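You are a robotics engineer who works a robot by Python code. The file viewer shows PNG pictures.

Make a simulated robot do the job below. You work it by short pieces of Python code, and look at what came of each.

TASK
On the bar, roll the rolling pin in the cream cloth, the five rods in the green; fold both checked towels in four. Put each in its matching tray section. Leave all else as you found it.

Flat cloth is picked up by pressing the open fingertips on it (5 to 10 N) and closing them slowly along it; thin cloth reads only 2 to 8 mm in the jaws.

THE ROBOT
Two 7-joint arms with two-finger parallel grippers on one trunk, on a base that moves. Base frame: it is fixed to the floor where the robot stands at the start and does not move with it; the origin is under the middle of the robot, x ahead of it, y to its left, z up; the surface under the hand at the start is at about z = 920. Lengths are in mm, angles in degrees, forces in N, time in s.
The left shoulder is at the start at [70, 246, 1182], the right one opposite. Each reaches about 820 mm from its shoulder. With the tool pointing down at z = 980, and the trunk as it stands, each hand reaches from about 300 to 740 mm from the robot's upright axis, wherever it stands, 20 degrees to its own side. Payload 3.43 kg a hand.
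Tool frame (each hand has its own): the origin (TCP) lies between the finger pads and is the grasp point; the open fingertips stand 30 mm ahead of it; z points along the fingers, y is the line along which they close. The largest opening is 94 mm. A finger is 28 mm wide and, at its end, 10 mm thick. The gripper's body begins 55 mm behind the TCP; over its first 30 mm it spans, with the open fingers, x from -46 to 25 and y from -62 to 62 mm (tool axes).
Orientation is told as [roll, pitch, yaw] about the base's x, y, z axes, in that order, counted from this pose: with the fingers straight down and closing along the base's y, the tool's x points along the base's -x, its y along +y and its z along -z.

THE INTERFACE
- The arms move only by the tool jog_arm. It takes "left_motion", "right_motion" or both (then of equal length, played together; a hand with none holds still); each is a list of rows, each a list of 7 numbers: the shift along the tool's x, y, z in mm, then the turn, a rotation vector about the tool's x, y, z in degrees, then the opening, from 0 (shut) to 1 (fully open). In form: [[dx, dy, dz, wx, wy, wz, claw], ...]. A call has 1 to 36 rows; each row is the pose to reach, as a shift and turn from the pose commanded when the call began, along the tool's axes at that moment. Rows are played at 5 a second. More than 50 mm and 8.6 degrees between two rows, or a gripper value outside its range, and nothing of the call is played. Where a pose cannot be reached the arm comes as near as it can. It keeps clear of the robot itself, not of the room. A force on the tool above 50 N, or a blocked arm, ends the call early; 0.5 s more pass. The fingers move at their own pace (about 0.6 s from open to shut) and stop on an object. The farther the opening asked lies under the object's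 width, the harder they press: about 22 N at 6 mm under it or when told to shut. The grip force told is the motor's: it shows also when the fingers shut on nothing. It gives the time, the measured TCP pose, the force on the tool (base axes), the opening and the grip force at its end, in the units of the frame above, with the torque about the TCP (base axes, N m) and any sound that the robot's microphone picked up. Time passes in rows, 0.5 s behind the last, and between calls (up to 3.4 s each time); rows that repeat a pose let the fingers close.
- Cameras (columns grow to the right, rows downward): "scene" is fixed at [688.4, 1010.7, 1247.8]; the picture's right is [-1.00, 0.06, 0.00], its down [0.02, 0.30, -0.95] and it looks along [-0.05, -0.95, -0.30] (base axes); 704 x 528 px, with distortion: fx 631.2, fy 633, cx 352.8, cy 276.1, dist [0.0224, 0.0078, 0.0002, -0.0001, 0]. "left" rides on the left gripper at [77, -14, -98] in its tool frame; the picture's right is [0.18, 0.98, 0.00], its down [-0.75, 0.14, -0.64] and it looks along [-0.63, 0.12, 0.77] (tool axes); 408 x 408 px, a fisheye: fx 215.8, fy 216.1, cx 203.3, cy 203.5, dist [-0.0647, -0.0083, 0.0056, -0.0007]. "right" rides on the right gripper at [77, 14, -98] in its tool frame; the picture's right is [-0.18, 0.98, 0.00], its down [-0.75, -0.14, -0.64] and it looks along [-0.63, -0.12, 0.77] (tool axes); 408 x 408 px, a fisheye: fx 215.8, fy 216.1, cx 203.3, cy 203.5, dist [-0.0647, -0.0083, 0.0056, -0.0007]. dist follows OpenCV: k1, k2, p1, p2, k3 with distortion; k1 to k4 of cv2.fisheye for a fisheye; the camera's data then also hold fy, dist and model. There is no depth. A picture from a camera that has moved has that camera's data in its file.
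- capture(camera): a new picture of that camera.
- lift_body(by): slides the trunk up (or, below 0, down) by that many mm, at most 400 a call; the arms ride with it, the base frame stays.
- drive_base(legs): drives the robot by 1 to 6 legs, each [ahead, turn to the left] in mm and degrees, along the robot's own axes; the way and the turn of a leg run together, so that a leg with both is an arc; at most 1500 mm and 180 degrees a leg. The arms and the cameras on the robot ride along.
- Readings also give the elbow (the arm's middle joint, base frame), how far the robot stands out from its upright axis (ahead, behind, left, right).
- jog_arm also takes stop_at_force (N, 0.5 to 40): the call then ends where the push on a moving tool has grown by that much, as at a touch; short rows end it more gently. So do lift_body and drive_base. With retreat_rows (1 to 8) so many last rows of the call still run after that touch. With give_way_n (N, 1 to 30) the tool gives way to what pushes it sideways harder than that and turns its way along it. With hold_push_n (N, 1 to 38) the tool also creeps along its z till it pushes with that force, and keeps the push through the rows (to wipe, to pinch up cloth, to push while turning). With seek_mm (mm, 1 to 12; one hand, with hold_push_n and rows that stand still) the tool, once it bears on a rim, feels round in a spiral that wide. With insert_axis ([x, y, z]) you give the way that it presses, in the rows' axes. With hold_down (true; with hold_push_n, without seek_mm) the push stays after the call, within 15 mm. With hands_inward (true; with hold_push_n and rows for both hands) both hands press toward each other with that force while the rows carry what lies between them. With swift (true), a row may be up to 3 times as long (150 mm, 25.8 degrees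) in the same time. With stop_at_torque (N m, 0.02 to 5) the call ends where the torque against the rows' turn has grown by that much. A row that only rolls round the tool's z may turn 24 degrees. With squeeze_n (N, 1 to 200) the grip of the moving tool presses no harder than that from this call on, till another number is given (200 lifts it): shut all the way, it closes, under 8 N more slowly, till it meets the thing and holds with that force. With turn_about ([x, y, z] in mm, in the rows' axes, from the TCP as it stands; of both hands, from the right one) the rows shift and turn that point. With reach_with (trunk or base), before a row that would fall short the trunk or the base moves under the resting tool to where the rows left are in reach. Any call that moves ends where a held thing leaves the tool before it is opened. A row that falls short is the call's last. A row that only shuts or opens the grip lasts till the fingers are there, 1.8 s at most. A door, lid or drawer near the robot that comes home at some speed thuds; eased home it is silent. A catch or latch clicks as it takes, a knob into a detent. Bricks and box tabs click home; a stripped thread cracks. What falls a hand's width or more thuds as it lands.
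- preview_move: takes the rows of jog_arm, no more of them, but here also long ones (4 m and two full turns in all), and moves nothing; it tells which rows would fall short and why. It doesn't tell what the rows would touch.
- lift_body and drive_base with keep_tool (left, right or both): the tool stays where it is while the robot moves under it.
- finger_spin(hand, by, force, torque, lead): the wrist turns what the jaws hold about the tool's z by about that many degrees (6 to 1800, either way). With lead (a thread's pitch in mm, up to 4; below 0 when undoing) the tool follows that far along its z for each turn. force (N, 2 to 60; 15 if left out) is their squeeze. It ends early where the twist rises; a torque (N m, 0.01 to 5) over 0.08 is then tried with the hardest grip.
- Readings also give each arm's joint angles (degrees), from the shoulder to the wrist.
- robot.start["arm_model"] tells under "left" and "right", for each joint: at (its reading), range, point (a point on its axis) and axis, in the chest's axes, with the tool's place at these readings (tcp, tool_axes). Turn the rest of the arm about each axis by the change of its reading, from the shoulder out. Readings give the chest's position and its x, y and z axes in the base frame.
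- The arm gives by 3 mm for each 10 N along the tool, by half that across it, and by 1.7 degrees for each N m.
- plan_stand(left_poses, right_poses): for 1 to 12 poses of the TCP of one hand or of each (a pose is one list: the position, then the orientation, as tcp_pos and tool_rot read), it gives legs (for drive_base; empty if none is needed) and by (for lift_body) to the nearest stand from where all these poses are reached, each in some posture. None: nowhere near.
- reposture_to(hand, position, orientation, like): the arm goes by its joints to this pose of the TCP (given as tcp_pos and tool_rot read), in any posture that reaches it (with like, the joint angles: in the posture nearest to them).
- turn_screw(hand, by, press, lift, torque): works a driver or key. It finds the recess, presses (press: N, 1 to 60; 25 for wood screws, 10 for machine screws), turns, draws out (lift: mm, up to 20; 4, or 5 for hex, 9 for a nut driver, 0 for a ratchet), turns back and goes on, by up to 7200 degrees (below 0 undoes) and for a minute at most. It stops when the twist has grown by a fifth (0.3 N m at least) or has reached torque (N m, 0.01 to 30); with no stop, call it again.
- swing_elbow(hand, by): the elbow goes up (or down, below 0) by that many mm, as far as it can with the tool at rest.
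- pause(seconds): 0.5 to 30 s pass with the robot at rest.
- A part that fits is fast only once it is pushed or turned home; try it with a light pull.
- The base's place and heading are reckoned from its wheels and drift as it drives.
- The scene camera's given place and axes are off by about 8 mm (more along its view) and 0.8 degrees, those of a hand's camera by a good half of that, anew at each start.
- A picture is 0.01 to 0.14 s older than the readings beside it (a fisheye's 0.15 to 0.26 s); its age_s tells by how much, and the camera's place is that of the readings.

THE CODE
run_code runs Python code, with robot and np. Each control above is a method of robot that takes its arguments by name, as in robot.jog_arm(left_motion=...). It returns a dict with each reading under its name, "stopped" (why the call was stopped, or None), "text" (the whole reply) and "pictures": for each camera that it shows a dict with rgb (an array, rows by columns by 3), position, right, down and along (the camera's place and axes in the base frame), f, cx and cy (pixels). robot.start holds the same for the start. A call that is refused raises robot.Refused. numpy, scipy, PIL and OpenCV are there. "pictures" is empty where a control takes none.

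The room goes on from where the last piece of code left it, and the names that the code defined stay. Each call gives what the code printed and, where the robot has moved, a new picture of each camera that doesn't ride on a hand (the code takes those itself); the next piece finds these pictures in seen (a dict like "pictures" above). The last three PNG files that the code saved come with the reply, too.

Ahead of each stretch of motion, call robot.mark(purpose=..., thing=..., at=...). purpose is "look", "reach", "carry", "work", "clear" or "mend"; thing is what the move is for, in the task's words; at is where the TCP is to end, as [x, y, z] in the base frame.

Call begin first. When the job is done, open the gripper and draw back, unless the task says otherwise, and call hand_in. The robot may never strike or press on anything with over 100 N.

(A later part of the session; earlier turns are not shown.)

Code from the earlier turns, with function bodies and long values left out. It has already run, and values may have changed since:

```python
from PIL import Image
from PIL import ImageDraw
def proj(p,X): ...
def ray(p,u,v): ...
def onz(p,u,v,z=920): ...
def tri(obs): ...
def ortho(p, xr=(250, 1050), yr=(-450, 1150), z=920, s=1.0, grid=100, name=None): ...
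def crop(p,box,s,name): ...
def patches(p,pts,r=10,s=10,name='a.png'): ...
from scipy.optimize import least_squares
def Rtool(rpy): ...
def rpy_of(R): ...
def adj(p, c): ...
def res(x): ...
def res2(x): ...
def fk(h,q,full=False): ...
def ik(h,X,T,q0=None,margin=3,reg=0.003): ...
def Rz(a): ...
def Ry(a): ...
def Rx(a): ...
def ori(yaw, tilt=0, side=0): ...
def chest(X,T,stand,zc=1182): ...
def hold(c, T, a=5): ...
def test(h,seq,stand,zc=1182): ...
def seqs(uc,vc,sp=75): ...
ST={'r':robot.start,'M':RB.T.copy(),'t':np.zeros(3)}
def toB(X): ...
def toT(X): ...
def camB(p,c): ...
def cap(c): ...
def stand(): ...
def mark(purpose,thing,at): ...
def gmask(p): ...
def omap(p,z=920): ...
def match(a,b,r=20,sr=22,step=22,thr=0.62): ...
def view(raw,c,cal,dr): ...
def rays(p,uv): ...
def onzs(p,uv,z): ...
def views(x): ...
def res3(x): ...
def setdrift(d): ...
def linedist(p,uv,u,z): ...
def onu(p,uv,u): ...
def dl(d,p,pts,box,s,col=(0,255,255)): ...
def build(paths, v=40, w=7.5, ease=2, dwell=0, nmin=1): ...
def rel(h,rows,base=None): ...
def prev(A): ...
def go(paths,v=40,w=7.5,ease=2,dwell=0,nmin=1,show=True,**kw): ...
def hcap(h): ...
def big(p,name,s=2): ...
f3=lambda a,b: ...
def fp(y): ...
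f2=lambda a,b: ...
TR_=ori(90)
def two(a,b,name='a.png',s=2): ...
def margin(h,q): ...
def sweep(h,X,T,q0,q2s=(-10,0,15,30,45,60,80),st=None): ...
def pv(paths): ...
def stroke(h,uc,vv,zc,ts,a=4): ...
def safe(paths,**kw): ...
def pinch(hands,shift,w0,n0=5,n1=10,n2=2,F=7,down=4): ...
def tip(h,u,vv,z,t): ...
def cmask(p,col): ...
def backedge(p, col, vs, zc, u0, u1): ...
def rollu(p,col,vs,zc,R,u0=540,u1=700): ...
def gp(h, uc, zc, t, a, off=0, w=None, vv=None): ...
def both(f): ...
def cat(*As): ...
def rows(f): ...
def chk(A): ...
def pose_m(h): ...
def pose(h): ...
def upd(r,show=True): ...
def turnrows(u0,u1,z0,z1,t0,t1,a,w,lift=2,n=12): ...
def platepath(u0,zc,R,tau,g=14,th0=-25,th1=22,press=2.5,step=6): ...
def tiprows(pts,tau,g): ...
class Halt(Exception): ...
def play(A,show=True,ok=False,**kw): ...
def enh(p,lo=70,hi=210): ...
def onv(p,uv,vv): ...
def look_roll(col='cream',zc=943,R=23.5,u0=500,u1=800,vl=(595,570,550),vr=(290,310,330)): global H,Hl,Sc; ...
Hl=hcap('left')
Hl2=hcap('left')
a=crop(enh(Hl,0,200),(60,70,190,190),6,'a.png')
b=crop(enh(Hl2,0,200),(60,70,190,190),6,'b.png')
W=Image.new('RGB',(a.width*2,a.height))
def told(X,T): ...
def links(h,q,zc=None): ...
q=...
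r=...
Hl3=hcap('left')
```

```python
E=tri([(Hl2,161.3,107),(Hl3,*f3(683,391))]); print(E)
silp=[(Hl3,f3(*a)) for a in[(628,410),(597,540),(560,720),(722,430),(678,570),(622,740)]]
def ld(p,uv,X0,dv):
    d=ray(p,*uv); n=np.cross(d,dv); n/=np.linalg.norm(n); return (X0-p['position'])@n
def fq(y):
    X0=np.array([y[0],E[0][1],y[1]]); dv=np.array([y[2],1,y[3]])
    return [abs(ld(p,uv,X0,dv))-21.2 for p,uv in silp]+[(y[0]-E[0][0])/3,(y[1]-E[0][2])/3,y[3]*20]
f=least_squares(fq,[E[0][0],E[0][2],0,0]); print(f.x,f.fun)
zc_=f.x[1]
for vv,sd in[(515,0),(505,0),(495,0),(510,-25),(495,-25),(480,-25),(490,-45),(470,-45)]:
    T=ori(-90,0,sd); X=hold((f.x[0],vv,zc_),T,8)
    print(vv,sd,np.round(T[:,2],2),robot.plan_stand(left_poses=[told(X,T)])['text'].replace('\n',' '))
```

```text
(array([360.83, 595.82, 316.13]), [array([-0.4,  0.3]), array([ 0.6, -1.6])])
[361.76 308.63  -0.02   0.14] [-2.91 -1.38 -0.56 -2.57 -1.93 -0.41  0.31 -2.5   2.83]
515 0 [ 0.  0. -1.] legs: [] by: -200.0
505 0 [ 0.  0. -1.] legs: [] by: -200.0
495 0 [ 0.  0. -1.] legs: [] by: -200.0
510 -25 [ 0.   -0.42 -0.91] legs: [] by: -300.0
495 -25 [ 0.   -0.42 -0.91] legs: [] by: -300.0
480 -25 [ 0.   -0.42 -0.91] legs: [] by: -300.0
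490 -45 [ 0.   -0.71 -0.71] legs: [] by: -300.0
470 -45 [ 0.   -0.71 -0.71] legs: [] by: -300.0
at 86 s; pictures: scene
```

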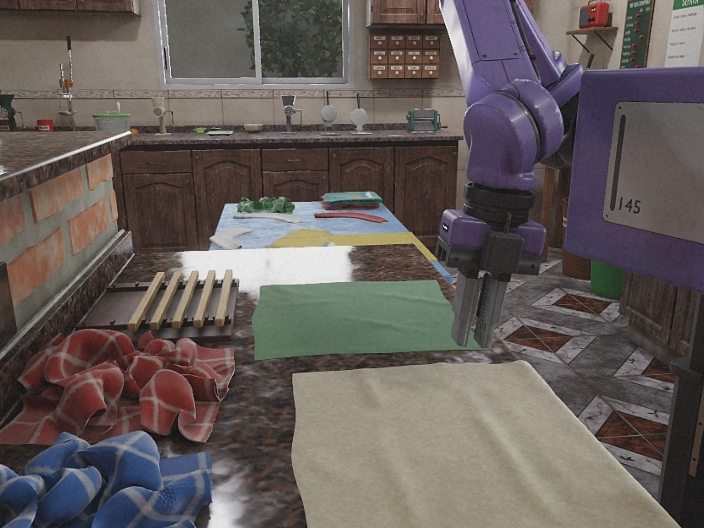

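```python
def edges_rows(p,rws,c0,c1):
    a=p['rgb'].astype(float); m=(a[...,0]-a[...,2]>35)&(a[...,0]>120)&(a[...,1]>0.72*a[...,0]); out=[]
    for r_ in rws:
        idx=np.where(m[r_,c0:c1])[0]
        if len(idx)<3: continue
        seg=max(np.split(idx,np.where(np.diff(idx)>1)[0]+1),key=len); out+=[(seg[0]+c0-0.5,r_),(seg[-1]+c0+0.5,r_)]
    return out
e3=edges_rows(Hl3,range(145,255,12),175,250); print(e3)
def fq(y):
    X0=np.array([y[0],520,y[1]]); dv=np.array([y[2],1,y[3]])
    return [abs(ld(Hl3,uv,X0,dv))-21.2 for uv in e3]+[y[3]*5]
f=least_squares(fq,[362,260,0,0]); print(f.x,np.round(f.fun,1))
mark('mend','rolling pin',(335,590,350))
r=upd(robot.lift_body(by=-90,keep_tool='right')); print('elbow',toB(r['left_elbow']))
```

```text
[(np.float64(206.5), 145), (np.float64(238.5), 145), (np.float64(204.5), 157), (np.float64(234.5), 157), (np.float64(201.5), 169), (np.float64(230.5), 169), (np.float64(198.5), 181), (np.float64(227.5), 181), (np.float64(195.5), 193), (np.float64(223.5), 193), (np.float64(193.5), 205), (np.float64(219.5), 205), (np.float64(191.5), 217), (np.float64(216.5), 217), (np.float64(188.5), 229), (np.float64(211.5), 229), (np.float64(185.5), 241), (np.float64(207.5), 241), (np.float64(183.5), 253), (np.float64(204.5), 253)]
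[369.95 262.21   0.     0.  ] [ 0.3  0.4 -0.7 -0.1 -0.2 -0.6  0.3  0.4  0.9  0.  -0.  -0.3 -1.   1.1 -0.2 -0.8  0.7 -1.  -0.3  0.9  0. ]
t 88.1 stopped: None stand [185.8 253.   18.6] chest z 1093.8
  left [334.9 590.1 350.2] z [ 0. -0. -1.] y [ 1. -0.  0.] w 62.8 gf 0.1 F [-1.2, -1.0, 0.4] q [  47    6    5   55   -4    9 -116]
  right [ 558.3  359.8 1016.5] z [ 0.14  0.   -0.99] y [-0.99  0.   -0.14] w 14.4 gf 0.0 F [-0.4, -0.3, -0.1] q [151  13  54 114 -23 -73  20]
   ['stops so far: 2, the hardest at 62 N']
elbow [346.83 594.92 876.  ]
at 88 s; pictures: scene
```

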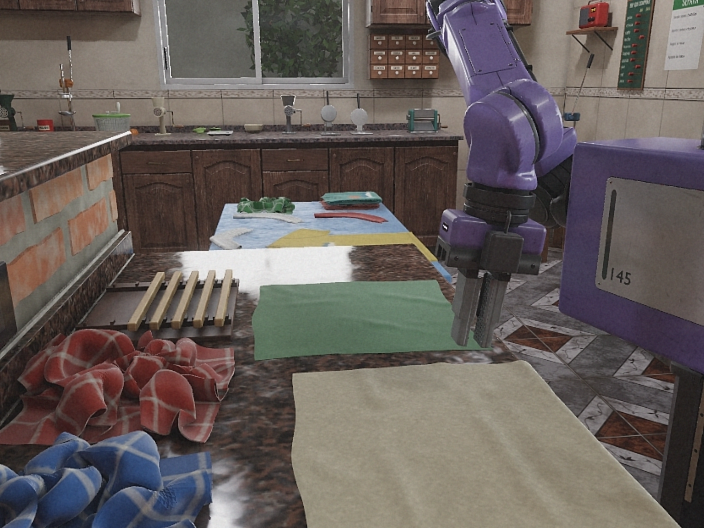

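```python
Hl4=hcap('left'); big(enh(Hl4,0,200),'a.png',2)
e4=edges_rows(Hl4,range(175,250,10),180,275); print(e4)
def fq(y):
    X0=np.array([y[0],520,y[1]]); dv=np.array([y[2],1,y[3]])
    return [abs(ld(Hl3,uv,X0,dv))-y[4] for uv in e3]+[abs(ld(Hl4,uv,X0,dv))-y[4] for uv in e4]+[y[3]*5,(y[4]-21.2)]
f=least_squares(fq,[370,260,0,0,21],loss='soft_l1'); print(f.x,np.round(f.fun,1))
zc_=f.x[1]
for vv,sd,a in[(525,0,8),(515,0,8),(505,0,8),(495,0,8),(510,-25,8),(500,-25,8),(490,-25,8)]:
    T=ori(-90,0,sd); X=hold((f.x[0],vv,zc_),T,a)
    print(vv,sd,robot.plan_stand(left_poses=[told(X,T)])['text'].replace('\n',' '))
```

```text
[(np.float64(209.5), 175), (np.float64(242.5), 175), (np.float64(206.5), 185), (np.float64(248.5), 185), (np.float64(203.5), 195), (np.float64(244.5), 195), (np.float64(201.5), 205), (np.float64(241.5), 205), (np.float64(198.5), 215), (np.float64(237.5), 215), (np.float64(196.5), 225), (np.float64(233.5), 225), (np.float64(193.5), 235), (np.float64(229.5), 235), (np.float64(190.5), 245), (np.float64(225.5), 245)]
[370.09 259.55   0.    -0.02  21.55] [-0.3  0.8 -1.2  0.2 -0.7 -0.4 -0.2  0.5  0.5  0.  -0.4 -0.4 -1.4  0.9 -0.6 -1.1  0.4 -1.4 -0.5  0.3 -0.4 -9.6  0.1 -0.2  0.7 -0.4  0.2  0.4  0.9
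  0.3  0.4  0.3  1.1  0.4  2.   0.6 -0.1  0.4]
525 0 legs: [] by: -200.0
515 0 legs: [] by: -200.0
505 0 legs: [] by: -200.0
495 0 legs: [[-75.0, 0.0]] by: -200.0
510 -25 legs: [] by: -200.0
500 -25 legs: [] by: -200.0
490 -25 legs: [[-75.0, 0.0]] by: -300.0
at 88 s; pictures: scene, a.png
```

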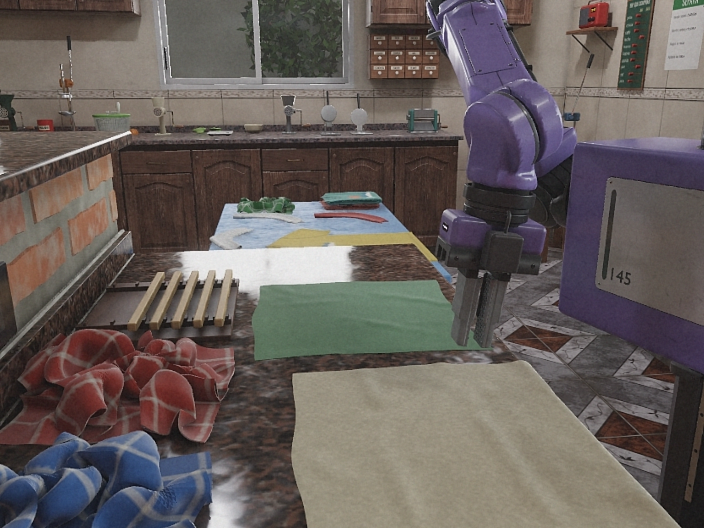

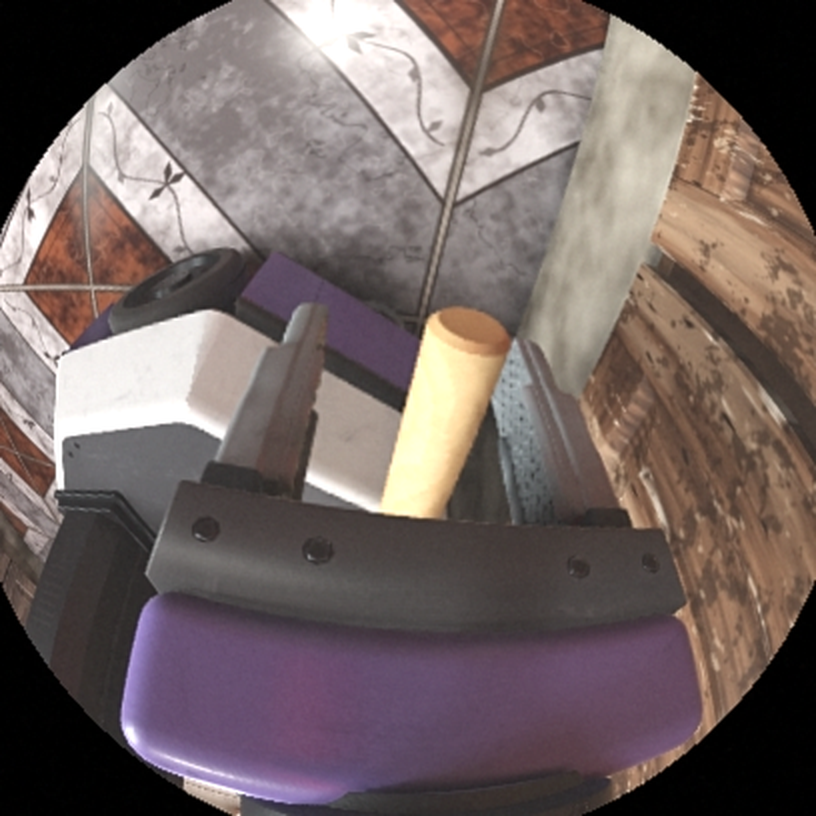

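```python
print('end',tri([(Hl4,*f2(470,327)),(Hl3,*f3(683,391))]))
mark('mend','rolling pin',(370,508,281))
r=safe({'left':[((370,512,392),ori(-90),64)]},v=35,ease=1); print('elbow',toB(r['left_elbow']))
r=upd(robot.lift_body(by=-65,keep_tool='right')); print('elbow',toB(r['left_elbow']))
Hl5=hcap('left'); im=big(enh(Hl5,0,200),'a.png',2); d=ImageDraw.Draw(im)
for vv in(578,540,508,470): dl(d,Hl5,[(370+21.3*np.cos(a),vv,260+21.3*np.sin(a)) for a in np.linspace(0,6.3,30)],np.array((0,0)),2,(0,0,255))
im.save('a.png')
for vv in(510,505,500,490): print(vv,prev(build({'left':[((370,vv,280),ori(-90),60)]},v=10)))
```

```text
end (array([369.36, 576.33, 266.64]), [array([ 1.1, -0.2]), array([-0.8,  0.2])])
t 89.4 stopped: None stand [185.8 253.   18.6] chest z 1093.8
  left [370.1 511.6 392. ] z [-0. -0. -1.] y [ 1.  0. -0.] w 62.8 gf 0.0 F [-0.3, -0.5, 0.3] q [  57  -12   -5   69    8   13 -111]
  right [ 558.2  359.7 1015.8] z [ 0.14  0.   -0.99] y [-0.99  0.   -0.14] w 14.4 gf 0.0 F [-0.1, 0.0, -0.1] q [151  13  54 114 -23 -73  20]
   ['stops so far: 2, the hardest at 62 N']
elbow [403.37 528.83 916.  ]
t 91.2 stopped: None stand [185.8 253.   18.6] chest z 1029.3
  left [370.  511.9 326.7] z [-0. -0. -1.] y [ 1.  0. -0.] w 62.8 gf 0.0 F [-0.5, -0.4, 0.2] q [  57  -11   -4   69   10   13 -113]
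  right [ 558.1  359.9 1016.5] z [ 0.14  0.   -0.99] y [-0.99  0.   -0.14] w 14.4 gf 0.2 F [0.5, 0.2, -0.2] q [156  15  57 109 -14 -84  19]
   ['stops so far: 2, the hardest at 62 N']
elbow [402.55 530.9  850.  ]
510 every row is in reach
505 every row is in reach
500 every row is in reach
490 left hand would fall short: row 8 (row 8: the arm would meet the robot's body; short by 3.0 mm and 0.0 degrees; no clear posture reaches the last pose from here; it does with the base -100.0 mm ahead and 0.0 to the left and the trunk moved by -150.0; with reach_with the robot looks for a place from which the rows are in reach)
at 91 s; pictures: scene, a.png
```

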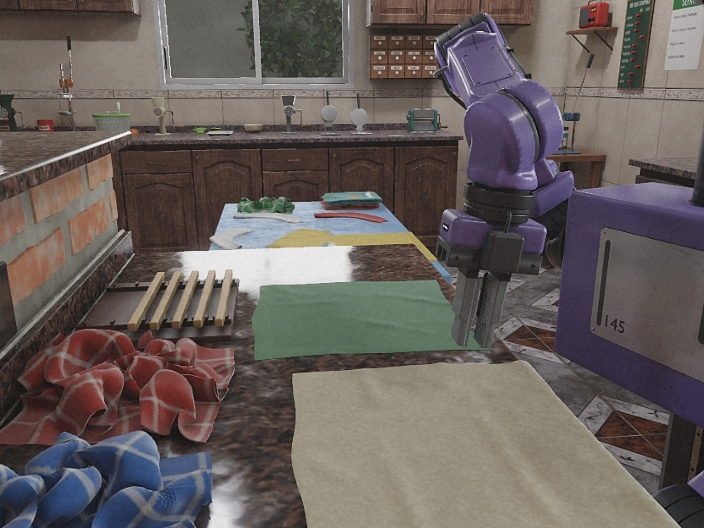

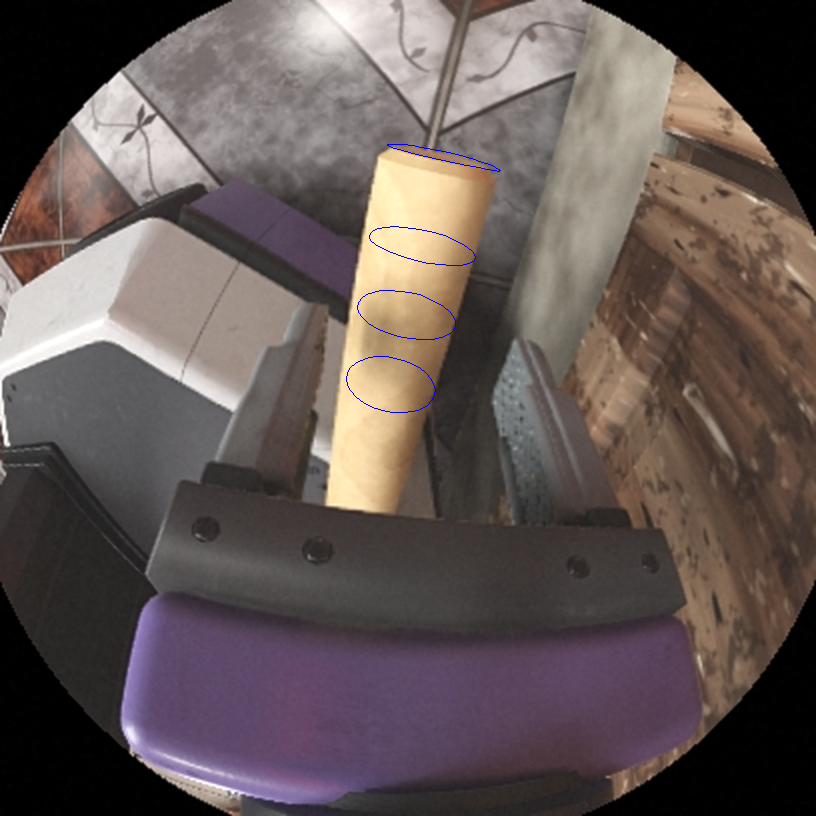

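```python
mark('mend','rolling pin',(368,501,281))
r=safe({'left':[((368,503,310),ori(-90),62),((368,501,281),ori(-90),62)]},v=12,ease=0,stop_at_force=6)
if r and not r['stopped']:
    r=go({'left':[((368,501,281),ori(-90),20)]},ease=0,nmin=3,dwell=2)
    if r['left_grip_width']>38:
        r=safe({'left':[((366,503,296),ori(-90),20),((350,530,320),ori(-90),20)]},v=15,ease=1)
print(r['left_ft_torque'])
Hl5=hcap('left'); im=big(enh(Hl5,0,200),'a.png',2)
```

```text
t 93.6 stopped: None stand [185.8 253.   18.6] chest z 1029.2
  left [367.5 501.2 282.3] z [-0. -0. -1.] y [ 1.   -0.01 -0.  ] w 62.8 gf 0.1 F [-0.1, -1.2, 0.6] q [  45  -13  -11   51   16    5 -110]
  right [ 558.1  359.8 1016. ] z [ 0.14  0.   -0.99] y [-0.99  0.   -0.14] w 14.4 gf 0.0 F [0.4, 0.0, -0.1] q [156  15  57 109 -14 -84  19]
   ['stops so far: 2, the hardest at 62 N']
t 94.6 stopped: None stand [185.8 253.   18.6] chest z 1029.2
  left [366.8 501.1 281.8] z [-0. -0. -1.] y [ 1. -0. -0.] w 41.2 gf 21.4 F [-2.8, 0.0, 3.3] q [  45  -13  -11   50   16    5 -110]
  right [ 558.1  359.9 1015.9] z [ 0.14  0.   -0.99] y [-0.99  0.   -0.14] w 14.4 gf 0.1 F [0.2, 0.1, 0.0] q [156  15  57 109 -14 -84  19]
   ['stops so far: 2, the hardest at 62 N']
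t 96.2 stopped: None stand [185.8 253.   18.6] chest z 1029.2
  left [350.9 530.  320.5] z [-0.    0.01 -1.  ] y [ 1.  0. -0.] w 41.2 gf 22.2 F [-0.1, -1.1, -3.0] q [  56   -8   -3   69    5   15 -112]
  right [ 558.3  359.9 1016. ] z [ 0.14  0.   -0.99] y [-0.99  0.   -0.14] w 14.4 gf 0.0 F [0.0, 0.0, 0.0] q [156  15  57 109 -14 -84  19]
   ['stops so far: 2, the hardest at 62 N']
[0.32, 0.02, 0.01]
at 96 s; pictures: scene, a.png
```

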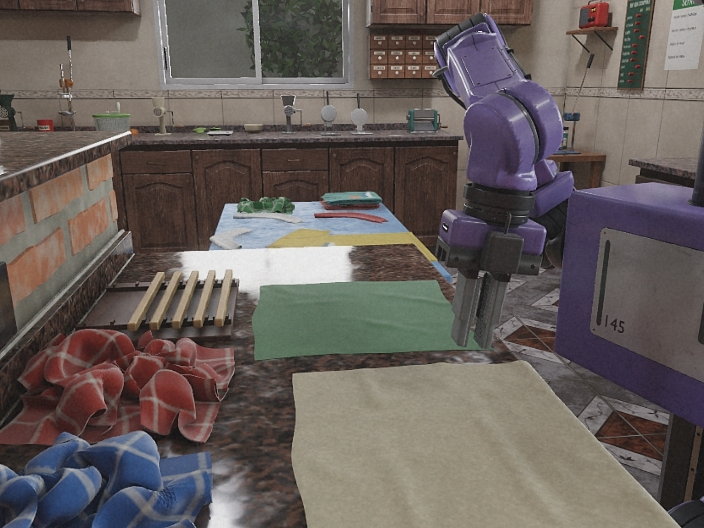

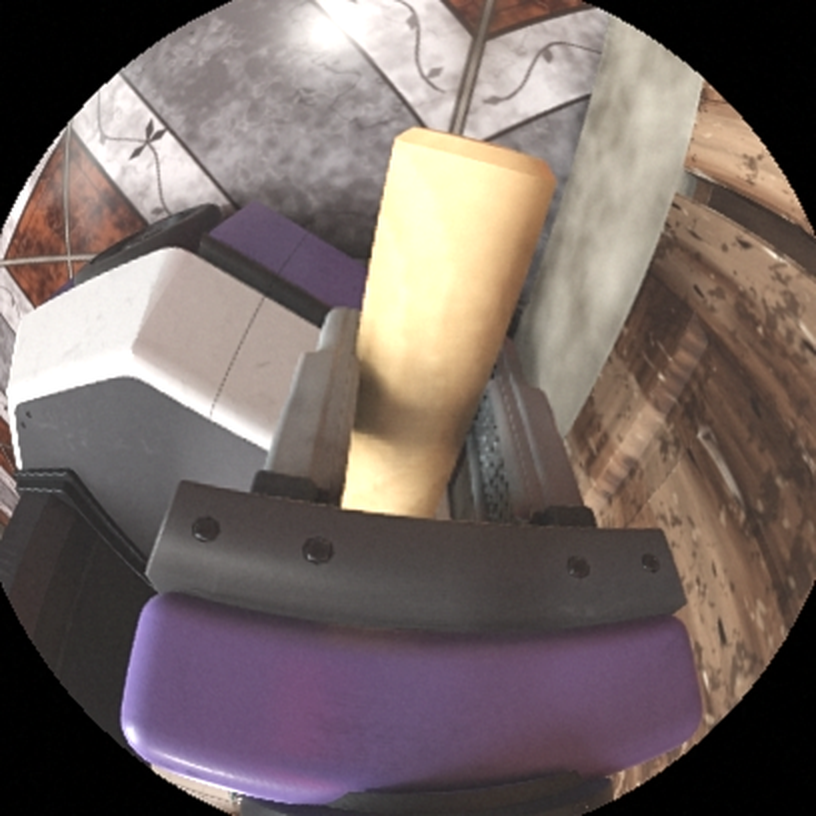

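```python
mark('mend','rolling pin',(560,730,1020))
r=upd(robot.lift_body(by=155,keep_tool='right')); CMD={'left':None,'right':None}; print(r['left_ft_torque'])
TLh=ori(-90)
r=safe({'left':[((315,630,570),TLh,20),((305,720,780),TLh,20),((345,775,960),ori(-80),20),((440,770,1015),ori(-80),20),((560,730,1020),TLh,20)]},v=32,ease=3)
print(r and r['left_ft_torque'])
Hl5=hcap('left'); big(Hl5,'a.png',2)
```

```text
t 99.0 stopped: None stand [185.8 253.   18.6] chest z 1184.0
  left [350.7 529.8 474.9] z [-0.    0.01 -1.  ] y [ 1.  0. -0.] w 41.2 gf 22.0 F [-0.3, -1.0, -2.4] q [  56   -7   -2   69    7   15 -115]
  right [ 557.6  359.7 1015.2] z [ 0.14  0.   -0.99] y [-0.99  0.   -0.14] w 14.4 gf 0.1 F [0.0, 0.0, -0.4] q [144   6  49 118 -37 -58  22]
   ['stops so far: 2, the hardest at 62 N']
[0.28, -0.01, -0.02]
t 105.3 stopped: None stand [185.8 253.   18.6] chest z 1183.4
  left [ 557.1  731.1 1020.6] z [ 0.01 -0.   -1.  ] y [1.   0.   0.01] w 41.2 gf 21.8 F [0.1, -0.5, -2.5] q [150  14  -4 102   2 -56 -96]
  right [ 558.   359.7 1016.1] z [ 0.14  0.   -0.99] y [-0.99  0.   -0.14] w 14.4 gf 0.0 F [0.0, 0.2, -0.1] q [144   7  49 118 -37 -58  22]
   ['stops so far: 2, the hardest at 62 N']
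[0.21, 0.06, 0.02]
at 105 s; pictures: scene, a.png
```

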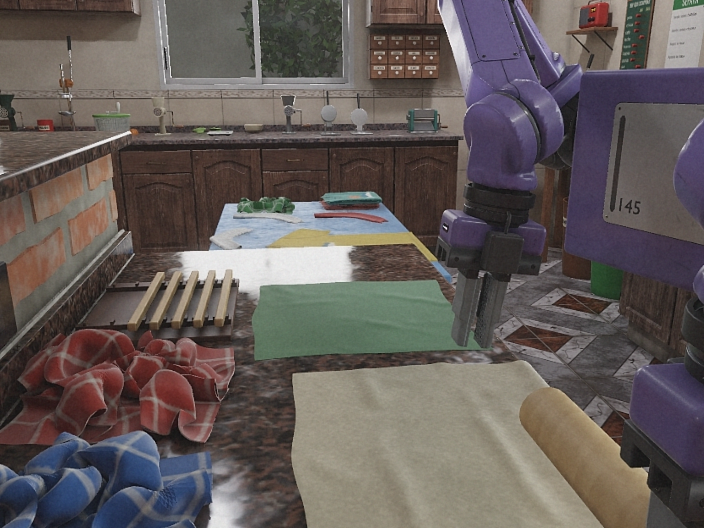

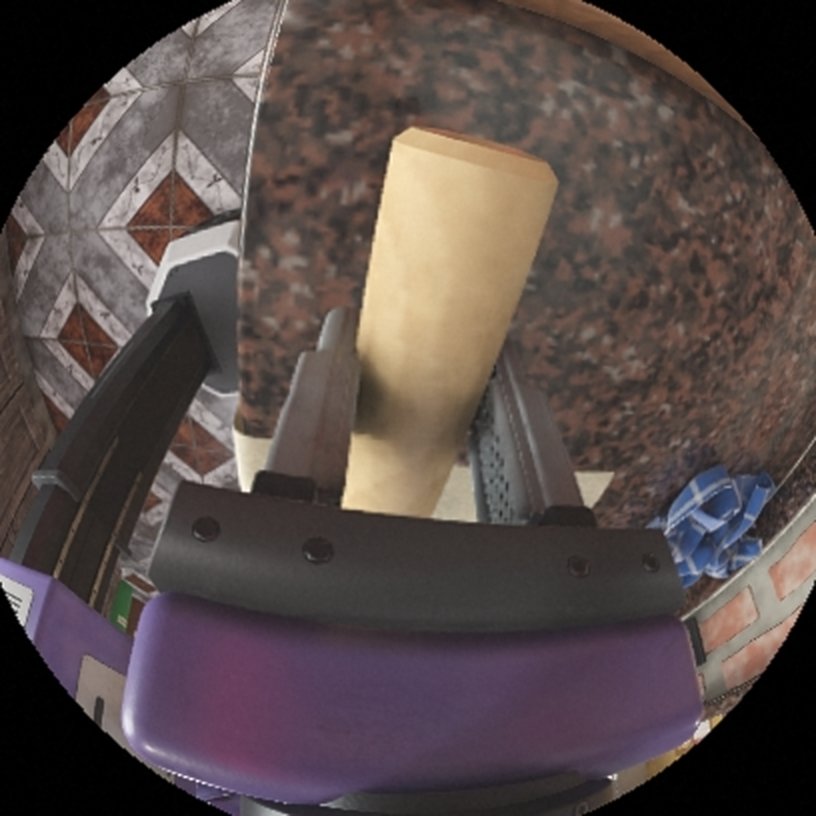

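```python
Sc=cap('scene'); print([onz(Sc,*a,921) for a in[(292,374),(291,455),(305,520)]])
mark('mend','cream cloth',(752,440,950))
T0=ori(0)
r=safe({'right':[((640,405,1000),ori(45),60),((700,440,956),T0,94)]},v=35,w=8)
X,_=pose('right')
A={'right':[(np.array([700,440,952.]),T0,1.0)]*3+[(np.array([700+d,440,952.]),T0,1.0) for d in(3,9,17,26,35,43,49,52)]}
r=play(A,hold_push_n=5)
Sc=cap('scene'); print([onz(Sc,*a,921) for a in[(250,374)]])
H=hcap('right'); big(H,'a.png',2)
```

```text
[array([747.16, 276.83, 921.  ]), array([754.8 , 445.27, 921.  ]), array([747.37, 536.74, 921.  ])]
t 108.7 stopped: None stand [185.8 253.   18.6] chest z 1183.5
  left [ 557.6  731.2 1020.5] z [ 0.01 -0.   -1.  ] y [1.   0.   0.01] w 41.2 gf 22.4 F [0.0, -0.9, -2.6] q [150  14  -4 102   2 -56 -96]
  right [700.5 439.6 955.6] z [-0. -0. -1.] y [ 0.  1. -0.] w 92.2 gf 0.0 F [-0.6, 0.2, 0.5] q [124 -14  29  71  -3 -64  76]
   ['stops so far: 2, the hardest at 62 N']
t 111.3 stopped: None stand [185.8 253.   18.6] chest z 1183.6
  left [ 557.   731.1 1020.8] z [ 0.01 -0.   -1.  ] y [1.   0.   0.01] w 41.2 gf 21.5 F [-0.1, -1.4, -2.4] q [150  14  -4 102   2 -56 -96]
  right [750.4 440.8 951. ] z [ 0. -0. -1.] y [0. 1. 0.] w 92.2 gf 0.0 F [-1.6, -0.1, 4.6] q [115 -13  27  56  -1 -72  73]
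   ['stops so far: 2, the hardest at 62 N']
[array([796.03, 270.1 , 921.  ])]
at 111 s; pictures: scene, a.png
```

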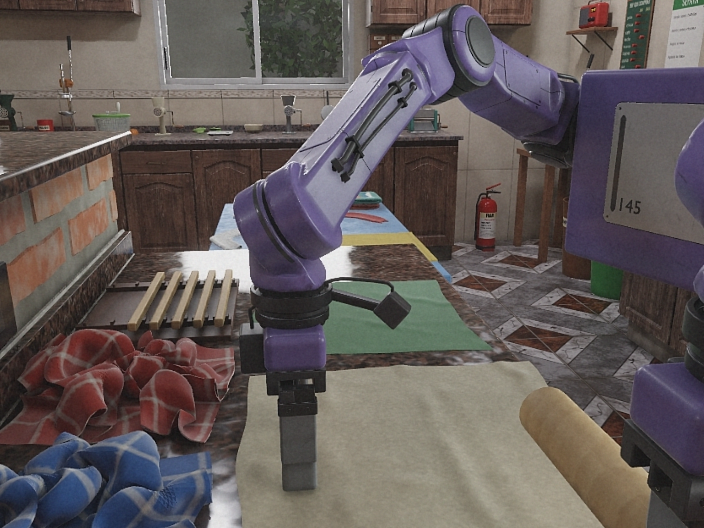

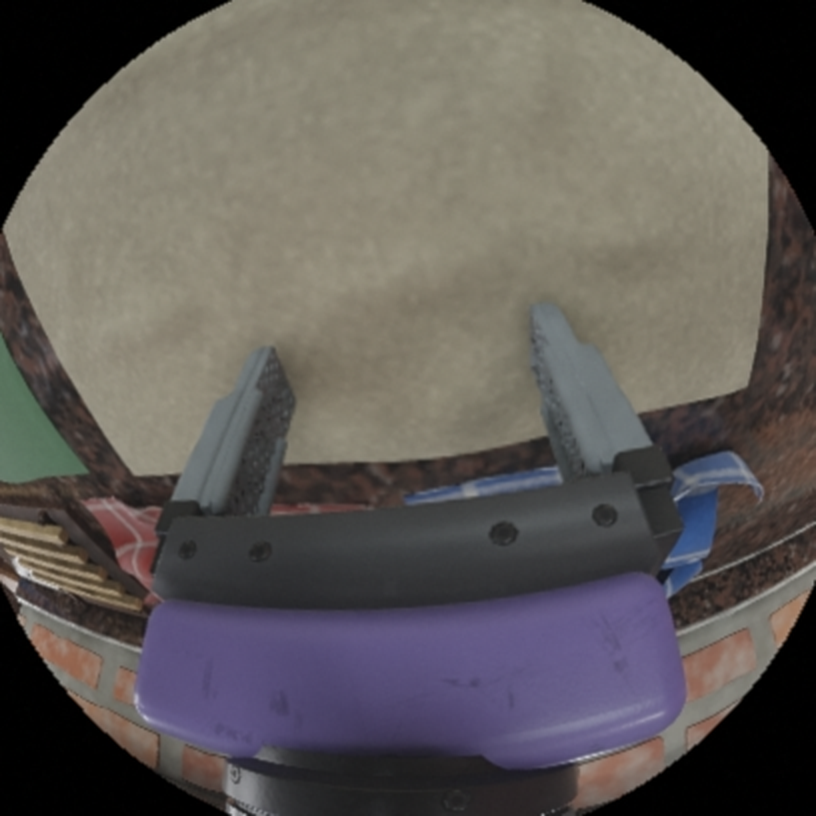

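```python
mark('mend','rolling pin',(590,504,975))
A=build({'right':[((745,438,975),T0,94),((640,380,1000),ori(45),70),((530,355,990),ori(85),45),((505,355,978),TR_,40)],
         'left':[((558,728,1020),TLh,20),((570,690,1018),TLh,20),((585,560,1000),TLh,20),((590,504,978),TLh,20)]},v=35,w=8)
if chk(A): play(A)
H=hcap('right');Hl=hcap('left');two(Hl,H)
a=ortho(Hl,xr=(430,680),yr=(400,640),z=921,s=3,grid=20);b=ortho(H,xr=(430,680),yr=(240,480),z=921,s=3,grid=20)
W=Image.new('RGB',(a.width+b.width,a.height));W.paste(a,(0,0));W.paste(b,(a.width,0));W.save('b.png')
```

```text
t 115.3 stopped: None stand [185.8 253.   18.6] chest z 1183.7
  left [589.8 508.5 976.9] z [-0.01  0.01 -1.  ] y [ 1.   -0.03 -0.01] w 48.0 gf 21.1 F [-0.8, 16.7, -4.5] q [148 -10  16 108  11 -46 -79]
  right [505.8 349.1 974.6] z [ 0.01 -0.   -1.  ] y [-1.    0.01 -0.01] w 40.2 gf 0.3 F [1.3, -17.4, 2.4] q [141   4  48 123 -36 -50  22]
   ['stops so far: 2, the hardest at 62 N']
at 115 s; pictures: scene, a.png, b.png
```

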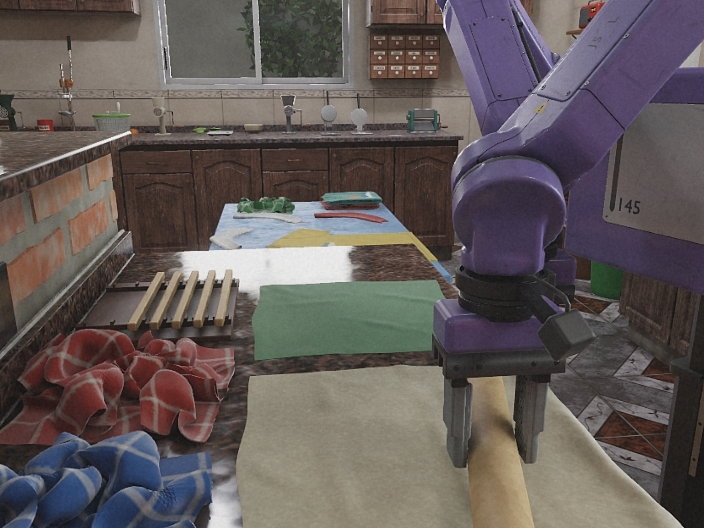

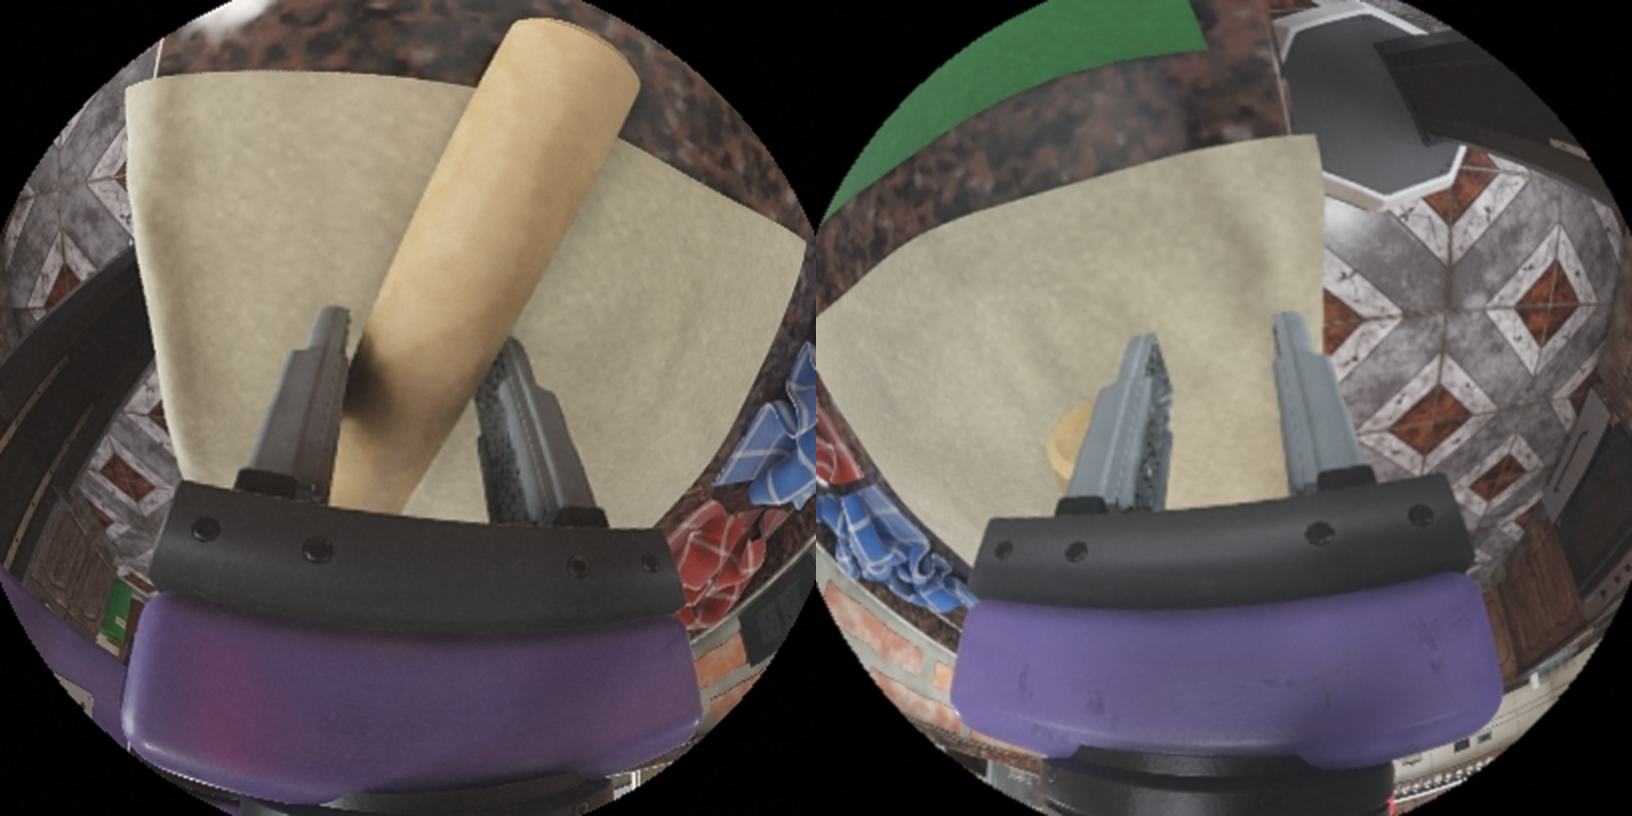

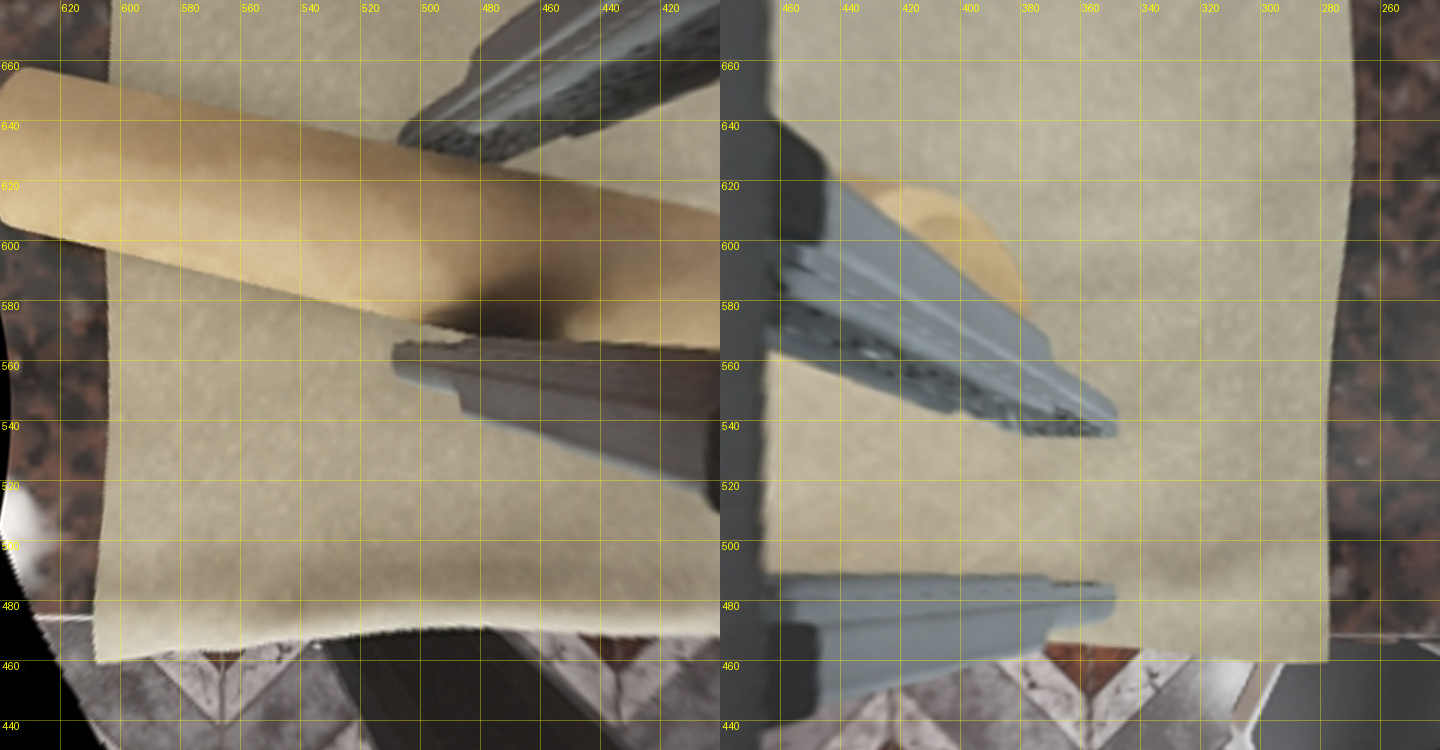

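```python
mark('mend','rolling pin',(500,325,978))
r=safe({'right':[((503,342,978),TR_,40),((496,325,978),TR_,40)]},v=5,ease=1)
CMD['left']=None
H=hcap('right');Hl=hcap('left');two(Hl,H); print(r['left_ft_torque'])
```

```text
t 117.3 stopped: None stand [185.8 253.   18.6] chest z 1184.3
  left [590.3 503.7 977.5] z [-0.01 -0.01 -1.  ] y [ 1.   -0.   -0.01] w 41.2 gf 21.6 F [-0.3, -1.6, -2.9] q [148 -10  16 108  12 -46 -77]
  right [497.4 323.7 974.9] z [ 0.  0. -1.] y [-1. -0. -0.] w 40.2 gf 0.0 F [0.3, 0.6, 0.0] q [143   8  48 129 -39 -48  23]
   ['stops so far: 2, the hardest at 62 N']
[0.24, 0.0, 0.0]
at 117 s; pictures: scene, a.png
```

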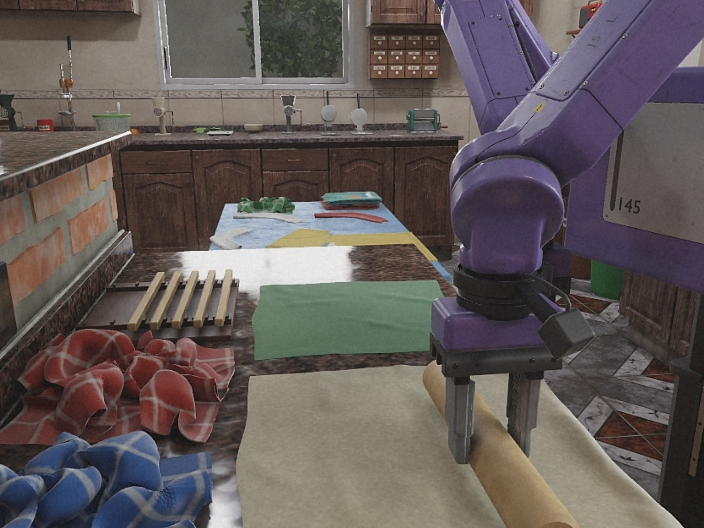

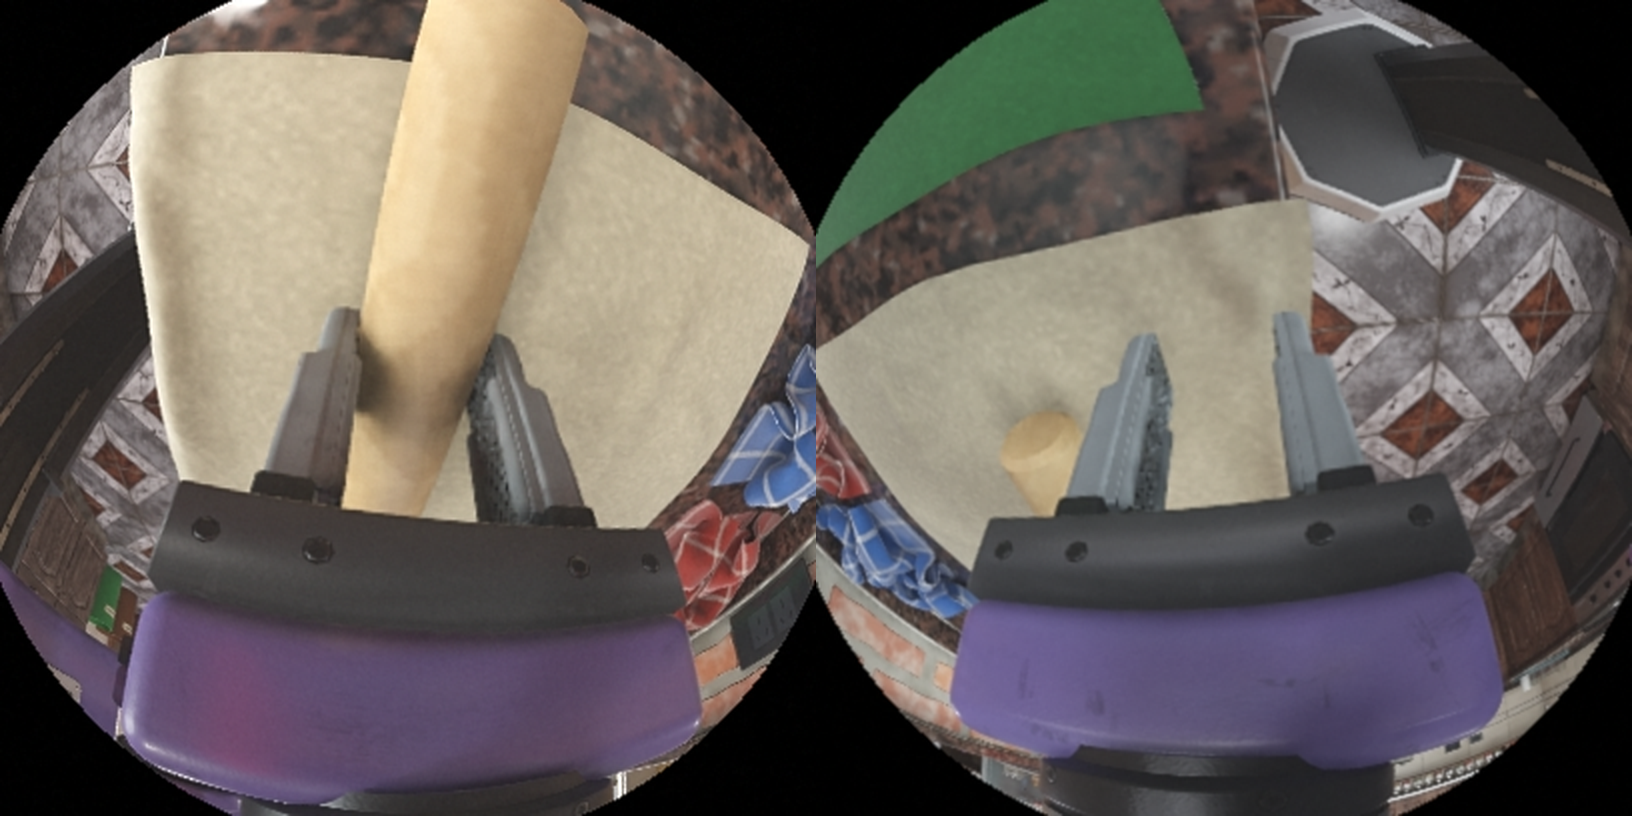

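```python
Sc=cap('scene')
silq=[(Hl,f2(*a)) for a in[(421,40),(395,150),(370,290),(575,80),(540,200),(503,320),(345,490),(432,490)]]
def fq(y):
    X0=np.array([y[0],504,y[1]]); dv=np.array([y[2],1,y[3]])
    return [abs(ld(p,uv,X0,dv))-21.3 for p,uv in silq]+list((proj(H,X0+dv*(y[4]-504))-f2(1040-816,437))*0.7)
f=least_squares(fq,[590,960,0,0,360]); print(f.x,np.round(f.fun,1))
im=crop(Sc,(380,330,620,528),5,'a.png'); d=ImageDraw.Draw(im)
for vv in(f.x[4],504,f.x[4]+280):
    c=np.array([f.x[0],504,f.x[1]])+np.array([f.x[2],1,f.x[3]])*(vv-504); dl(d,Sc,[c+[21.3*np.cos(a),0,21.3*np.sin(a)] for a in np.linspace(0,6.3,30)],np.array((380,330)),5)
im.save('a.png')
print('cloth sides',[onz(Hl,*f2(*a),921) for a in[(400,62),(600,115)]],[onz(H,*f2(a[0]-816,a[1]),921) for a in[(1050,248),(930,280)]])
```

```text
[595.07 945.5   -0.01   0.09 361.63] [-0.4  0.2  0.4 -0.6 -0.2  1.2 -0.1 -0.3 -0.1  0.1]
cloth sides [array([567.31, 603.91, 921.  ]), array([640.42, 606.04, 921.  ])] [array([558.09, 275.57, 921.  ]), array([625.27, 268.61, 921.  ])]
at 117 s; pictures: a.png
```

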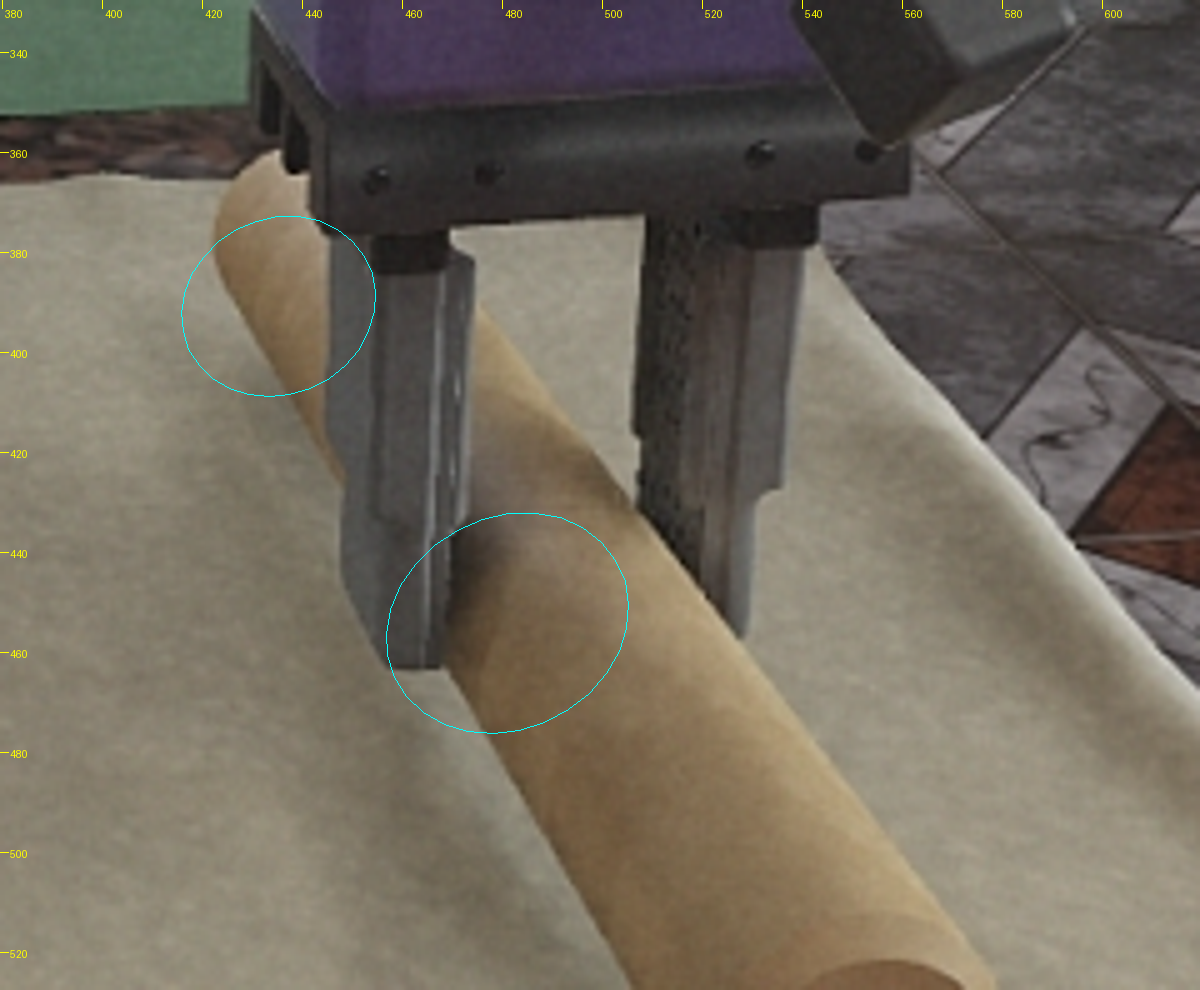

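```python
sils=[(Sc,a) for a in[(425.5,386),(444,420),(479,482),(503,523),(480,397),(499,421.5),(539,471),(569,511.5)]]
def fq(y):
    X0=np.array([y[0],504,y[1]]); dv=np.array([y[2],1,y[3]]); E=X0+dv*(y[4]-504)
    return [abs(ld(p,uv,X0,dv))-y[5] for p,uv in silq+sils]+list((proj(H,E)-f2(1040-816,437))*0.7)+list((proj(Sc,E+dv*4)-(441,377))*0.5)+[y[0]-590.3,(y[5]-21.3)*2]
f=least_squares(fq,[590,955,0,0,360,21.3]); print(f.x,f.x[2:4]*100,np.round(f.fun,1))
im=crop(Sc,(380,330,620,528),5,'a.png'); d=ImageDraw.Draw(im)
for vv in(f.x[4]+4,504,f.x[4]+276):
    c=np.array([f.x[0],504,f.x[1]])+np.array([f.x[2],1,f.x[3]])*(vv-504); dl(d,Sc,[c+[21.3*np.cos(a),0,21.3*np.sin(a)] for a in np.linspace(0,6.3,30)],np.array((380,330)),5)
im.save('a.png')
```

```text
[592.09 955.97   0.01   0.07 351.98  20.28] [0.86 6.9 ] [-0.1 -0.3 -1.1 -1.6 -0.7  1.1 -4.   0.9 -1.6 -0.2  0.8  0.8  0.2  0.2  1.2  0.4 -2.2  1.3 -0.4 -0.2  1.8 -2. ]
at 117 s; pictures: a.png
```

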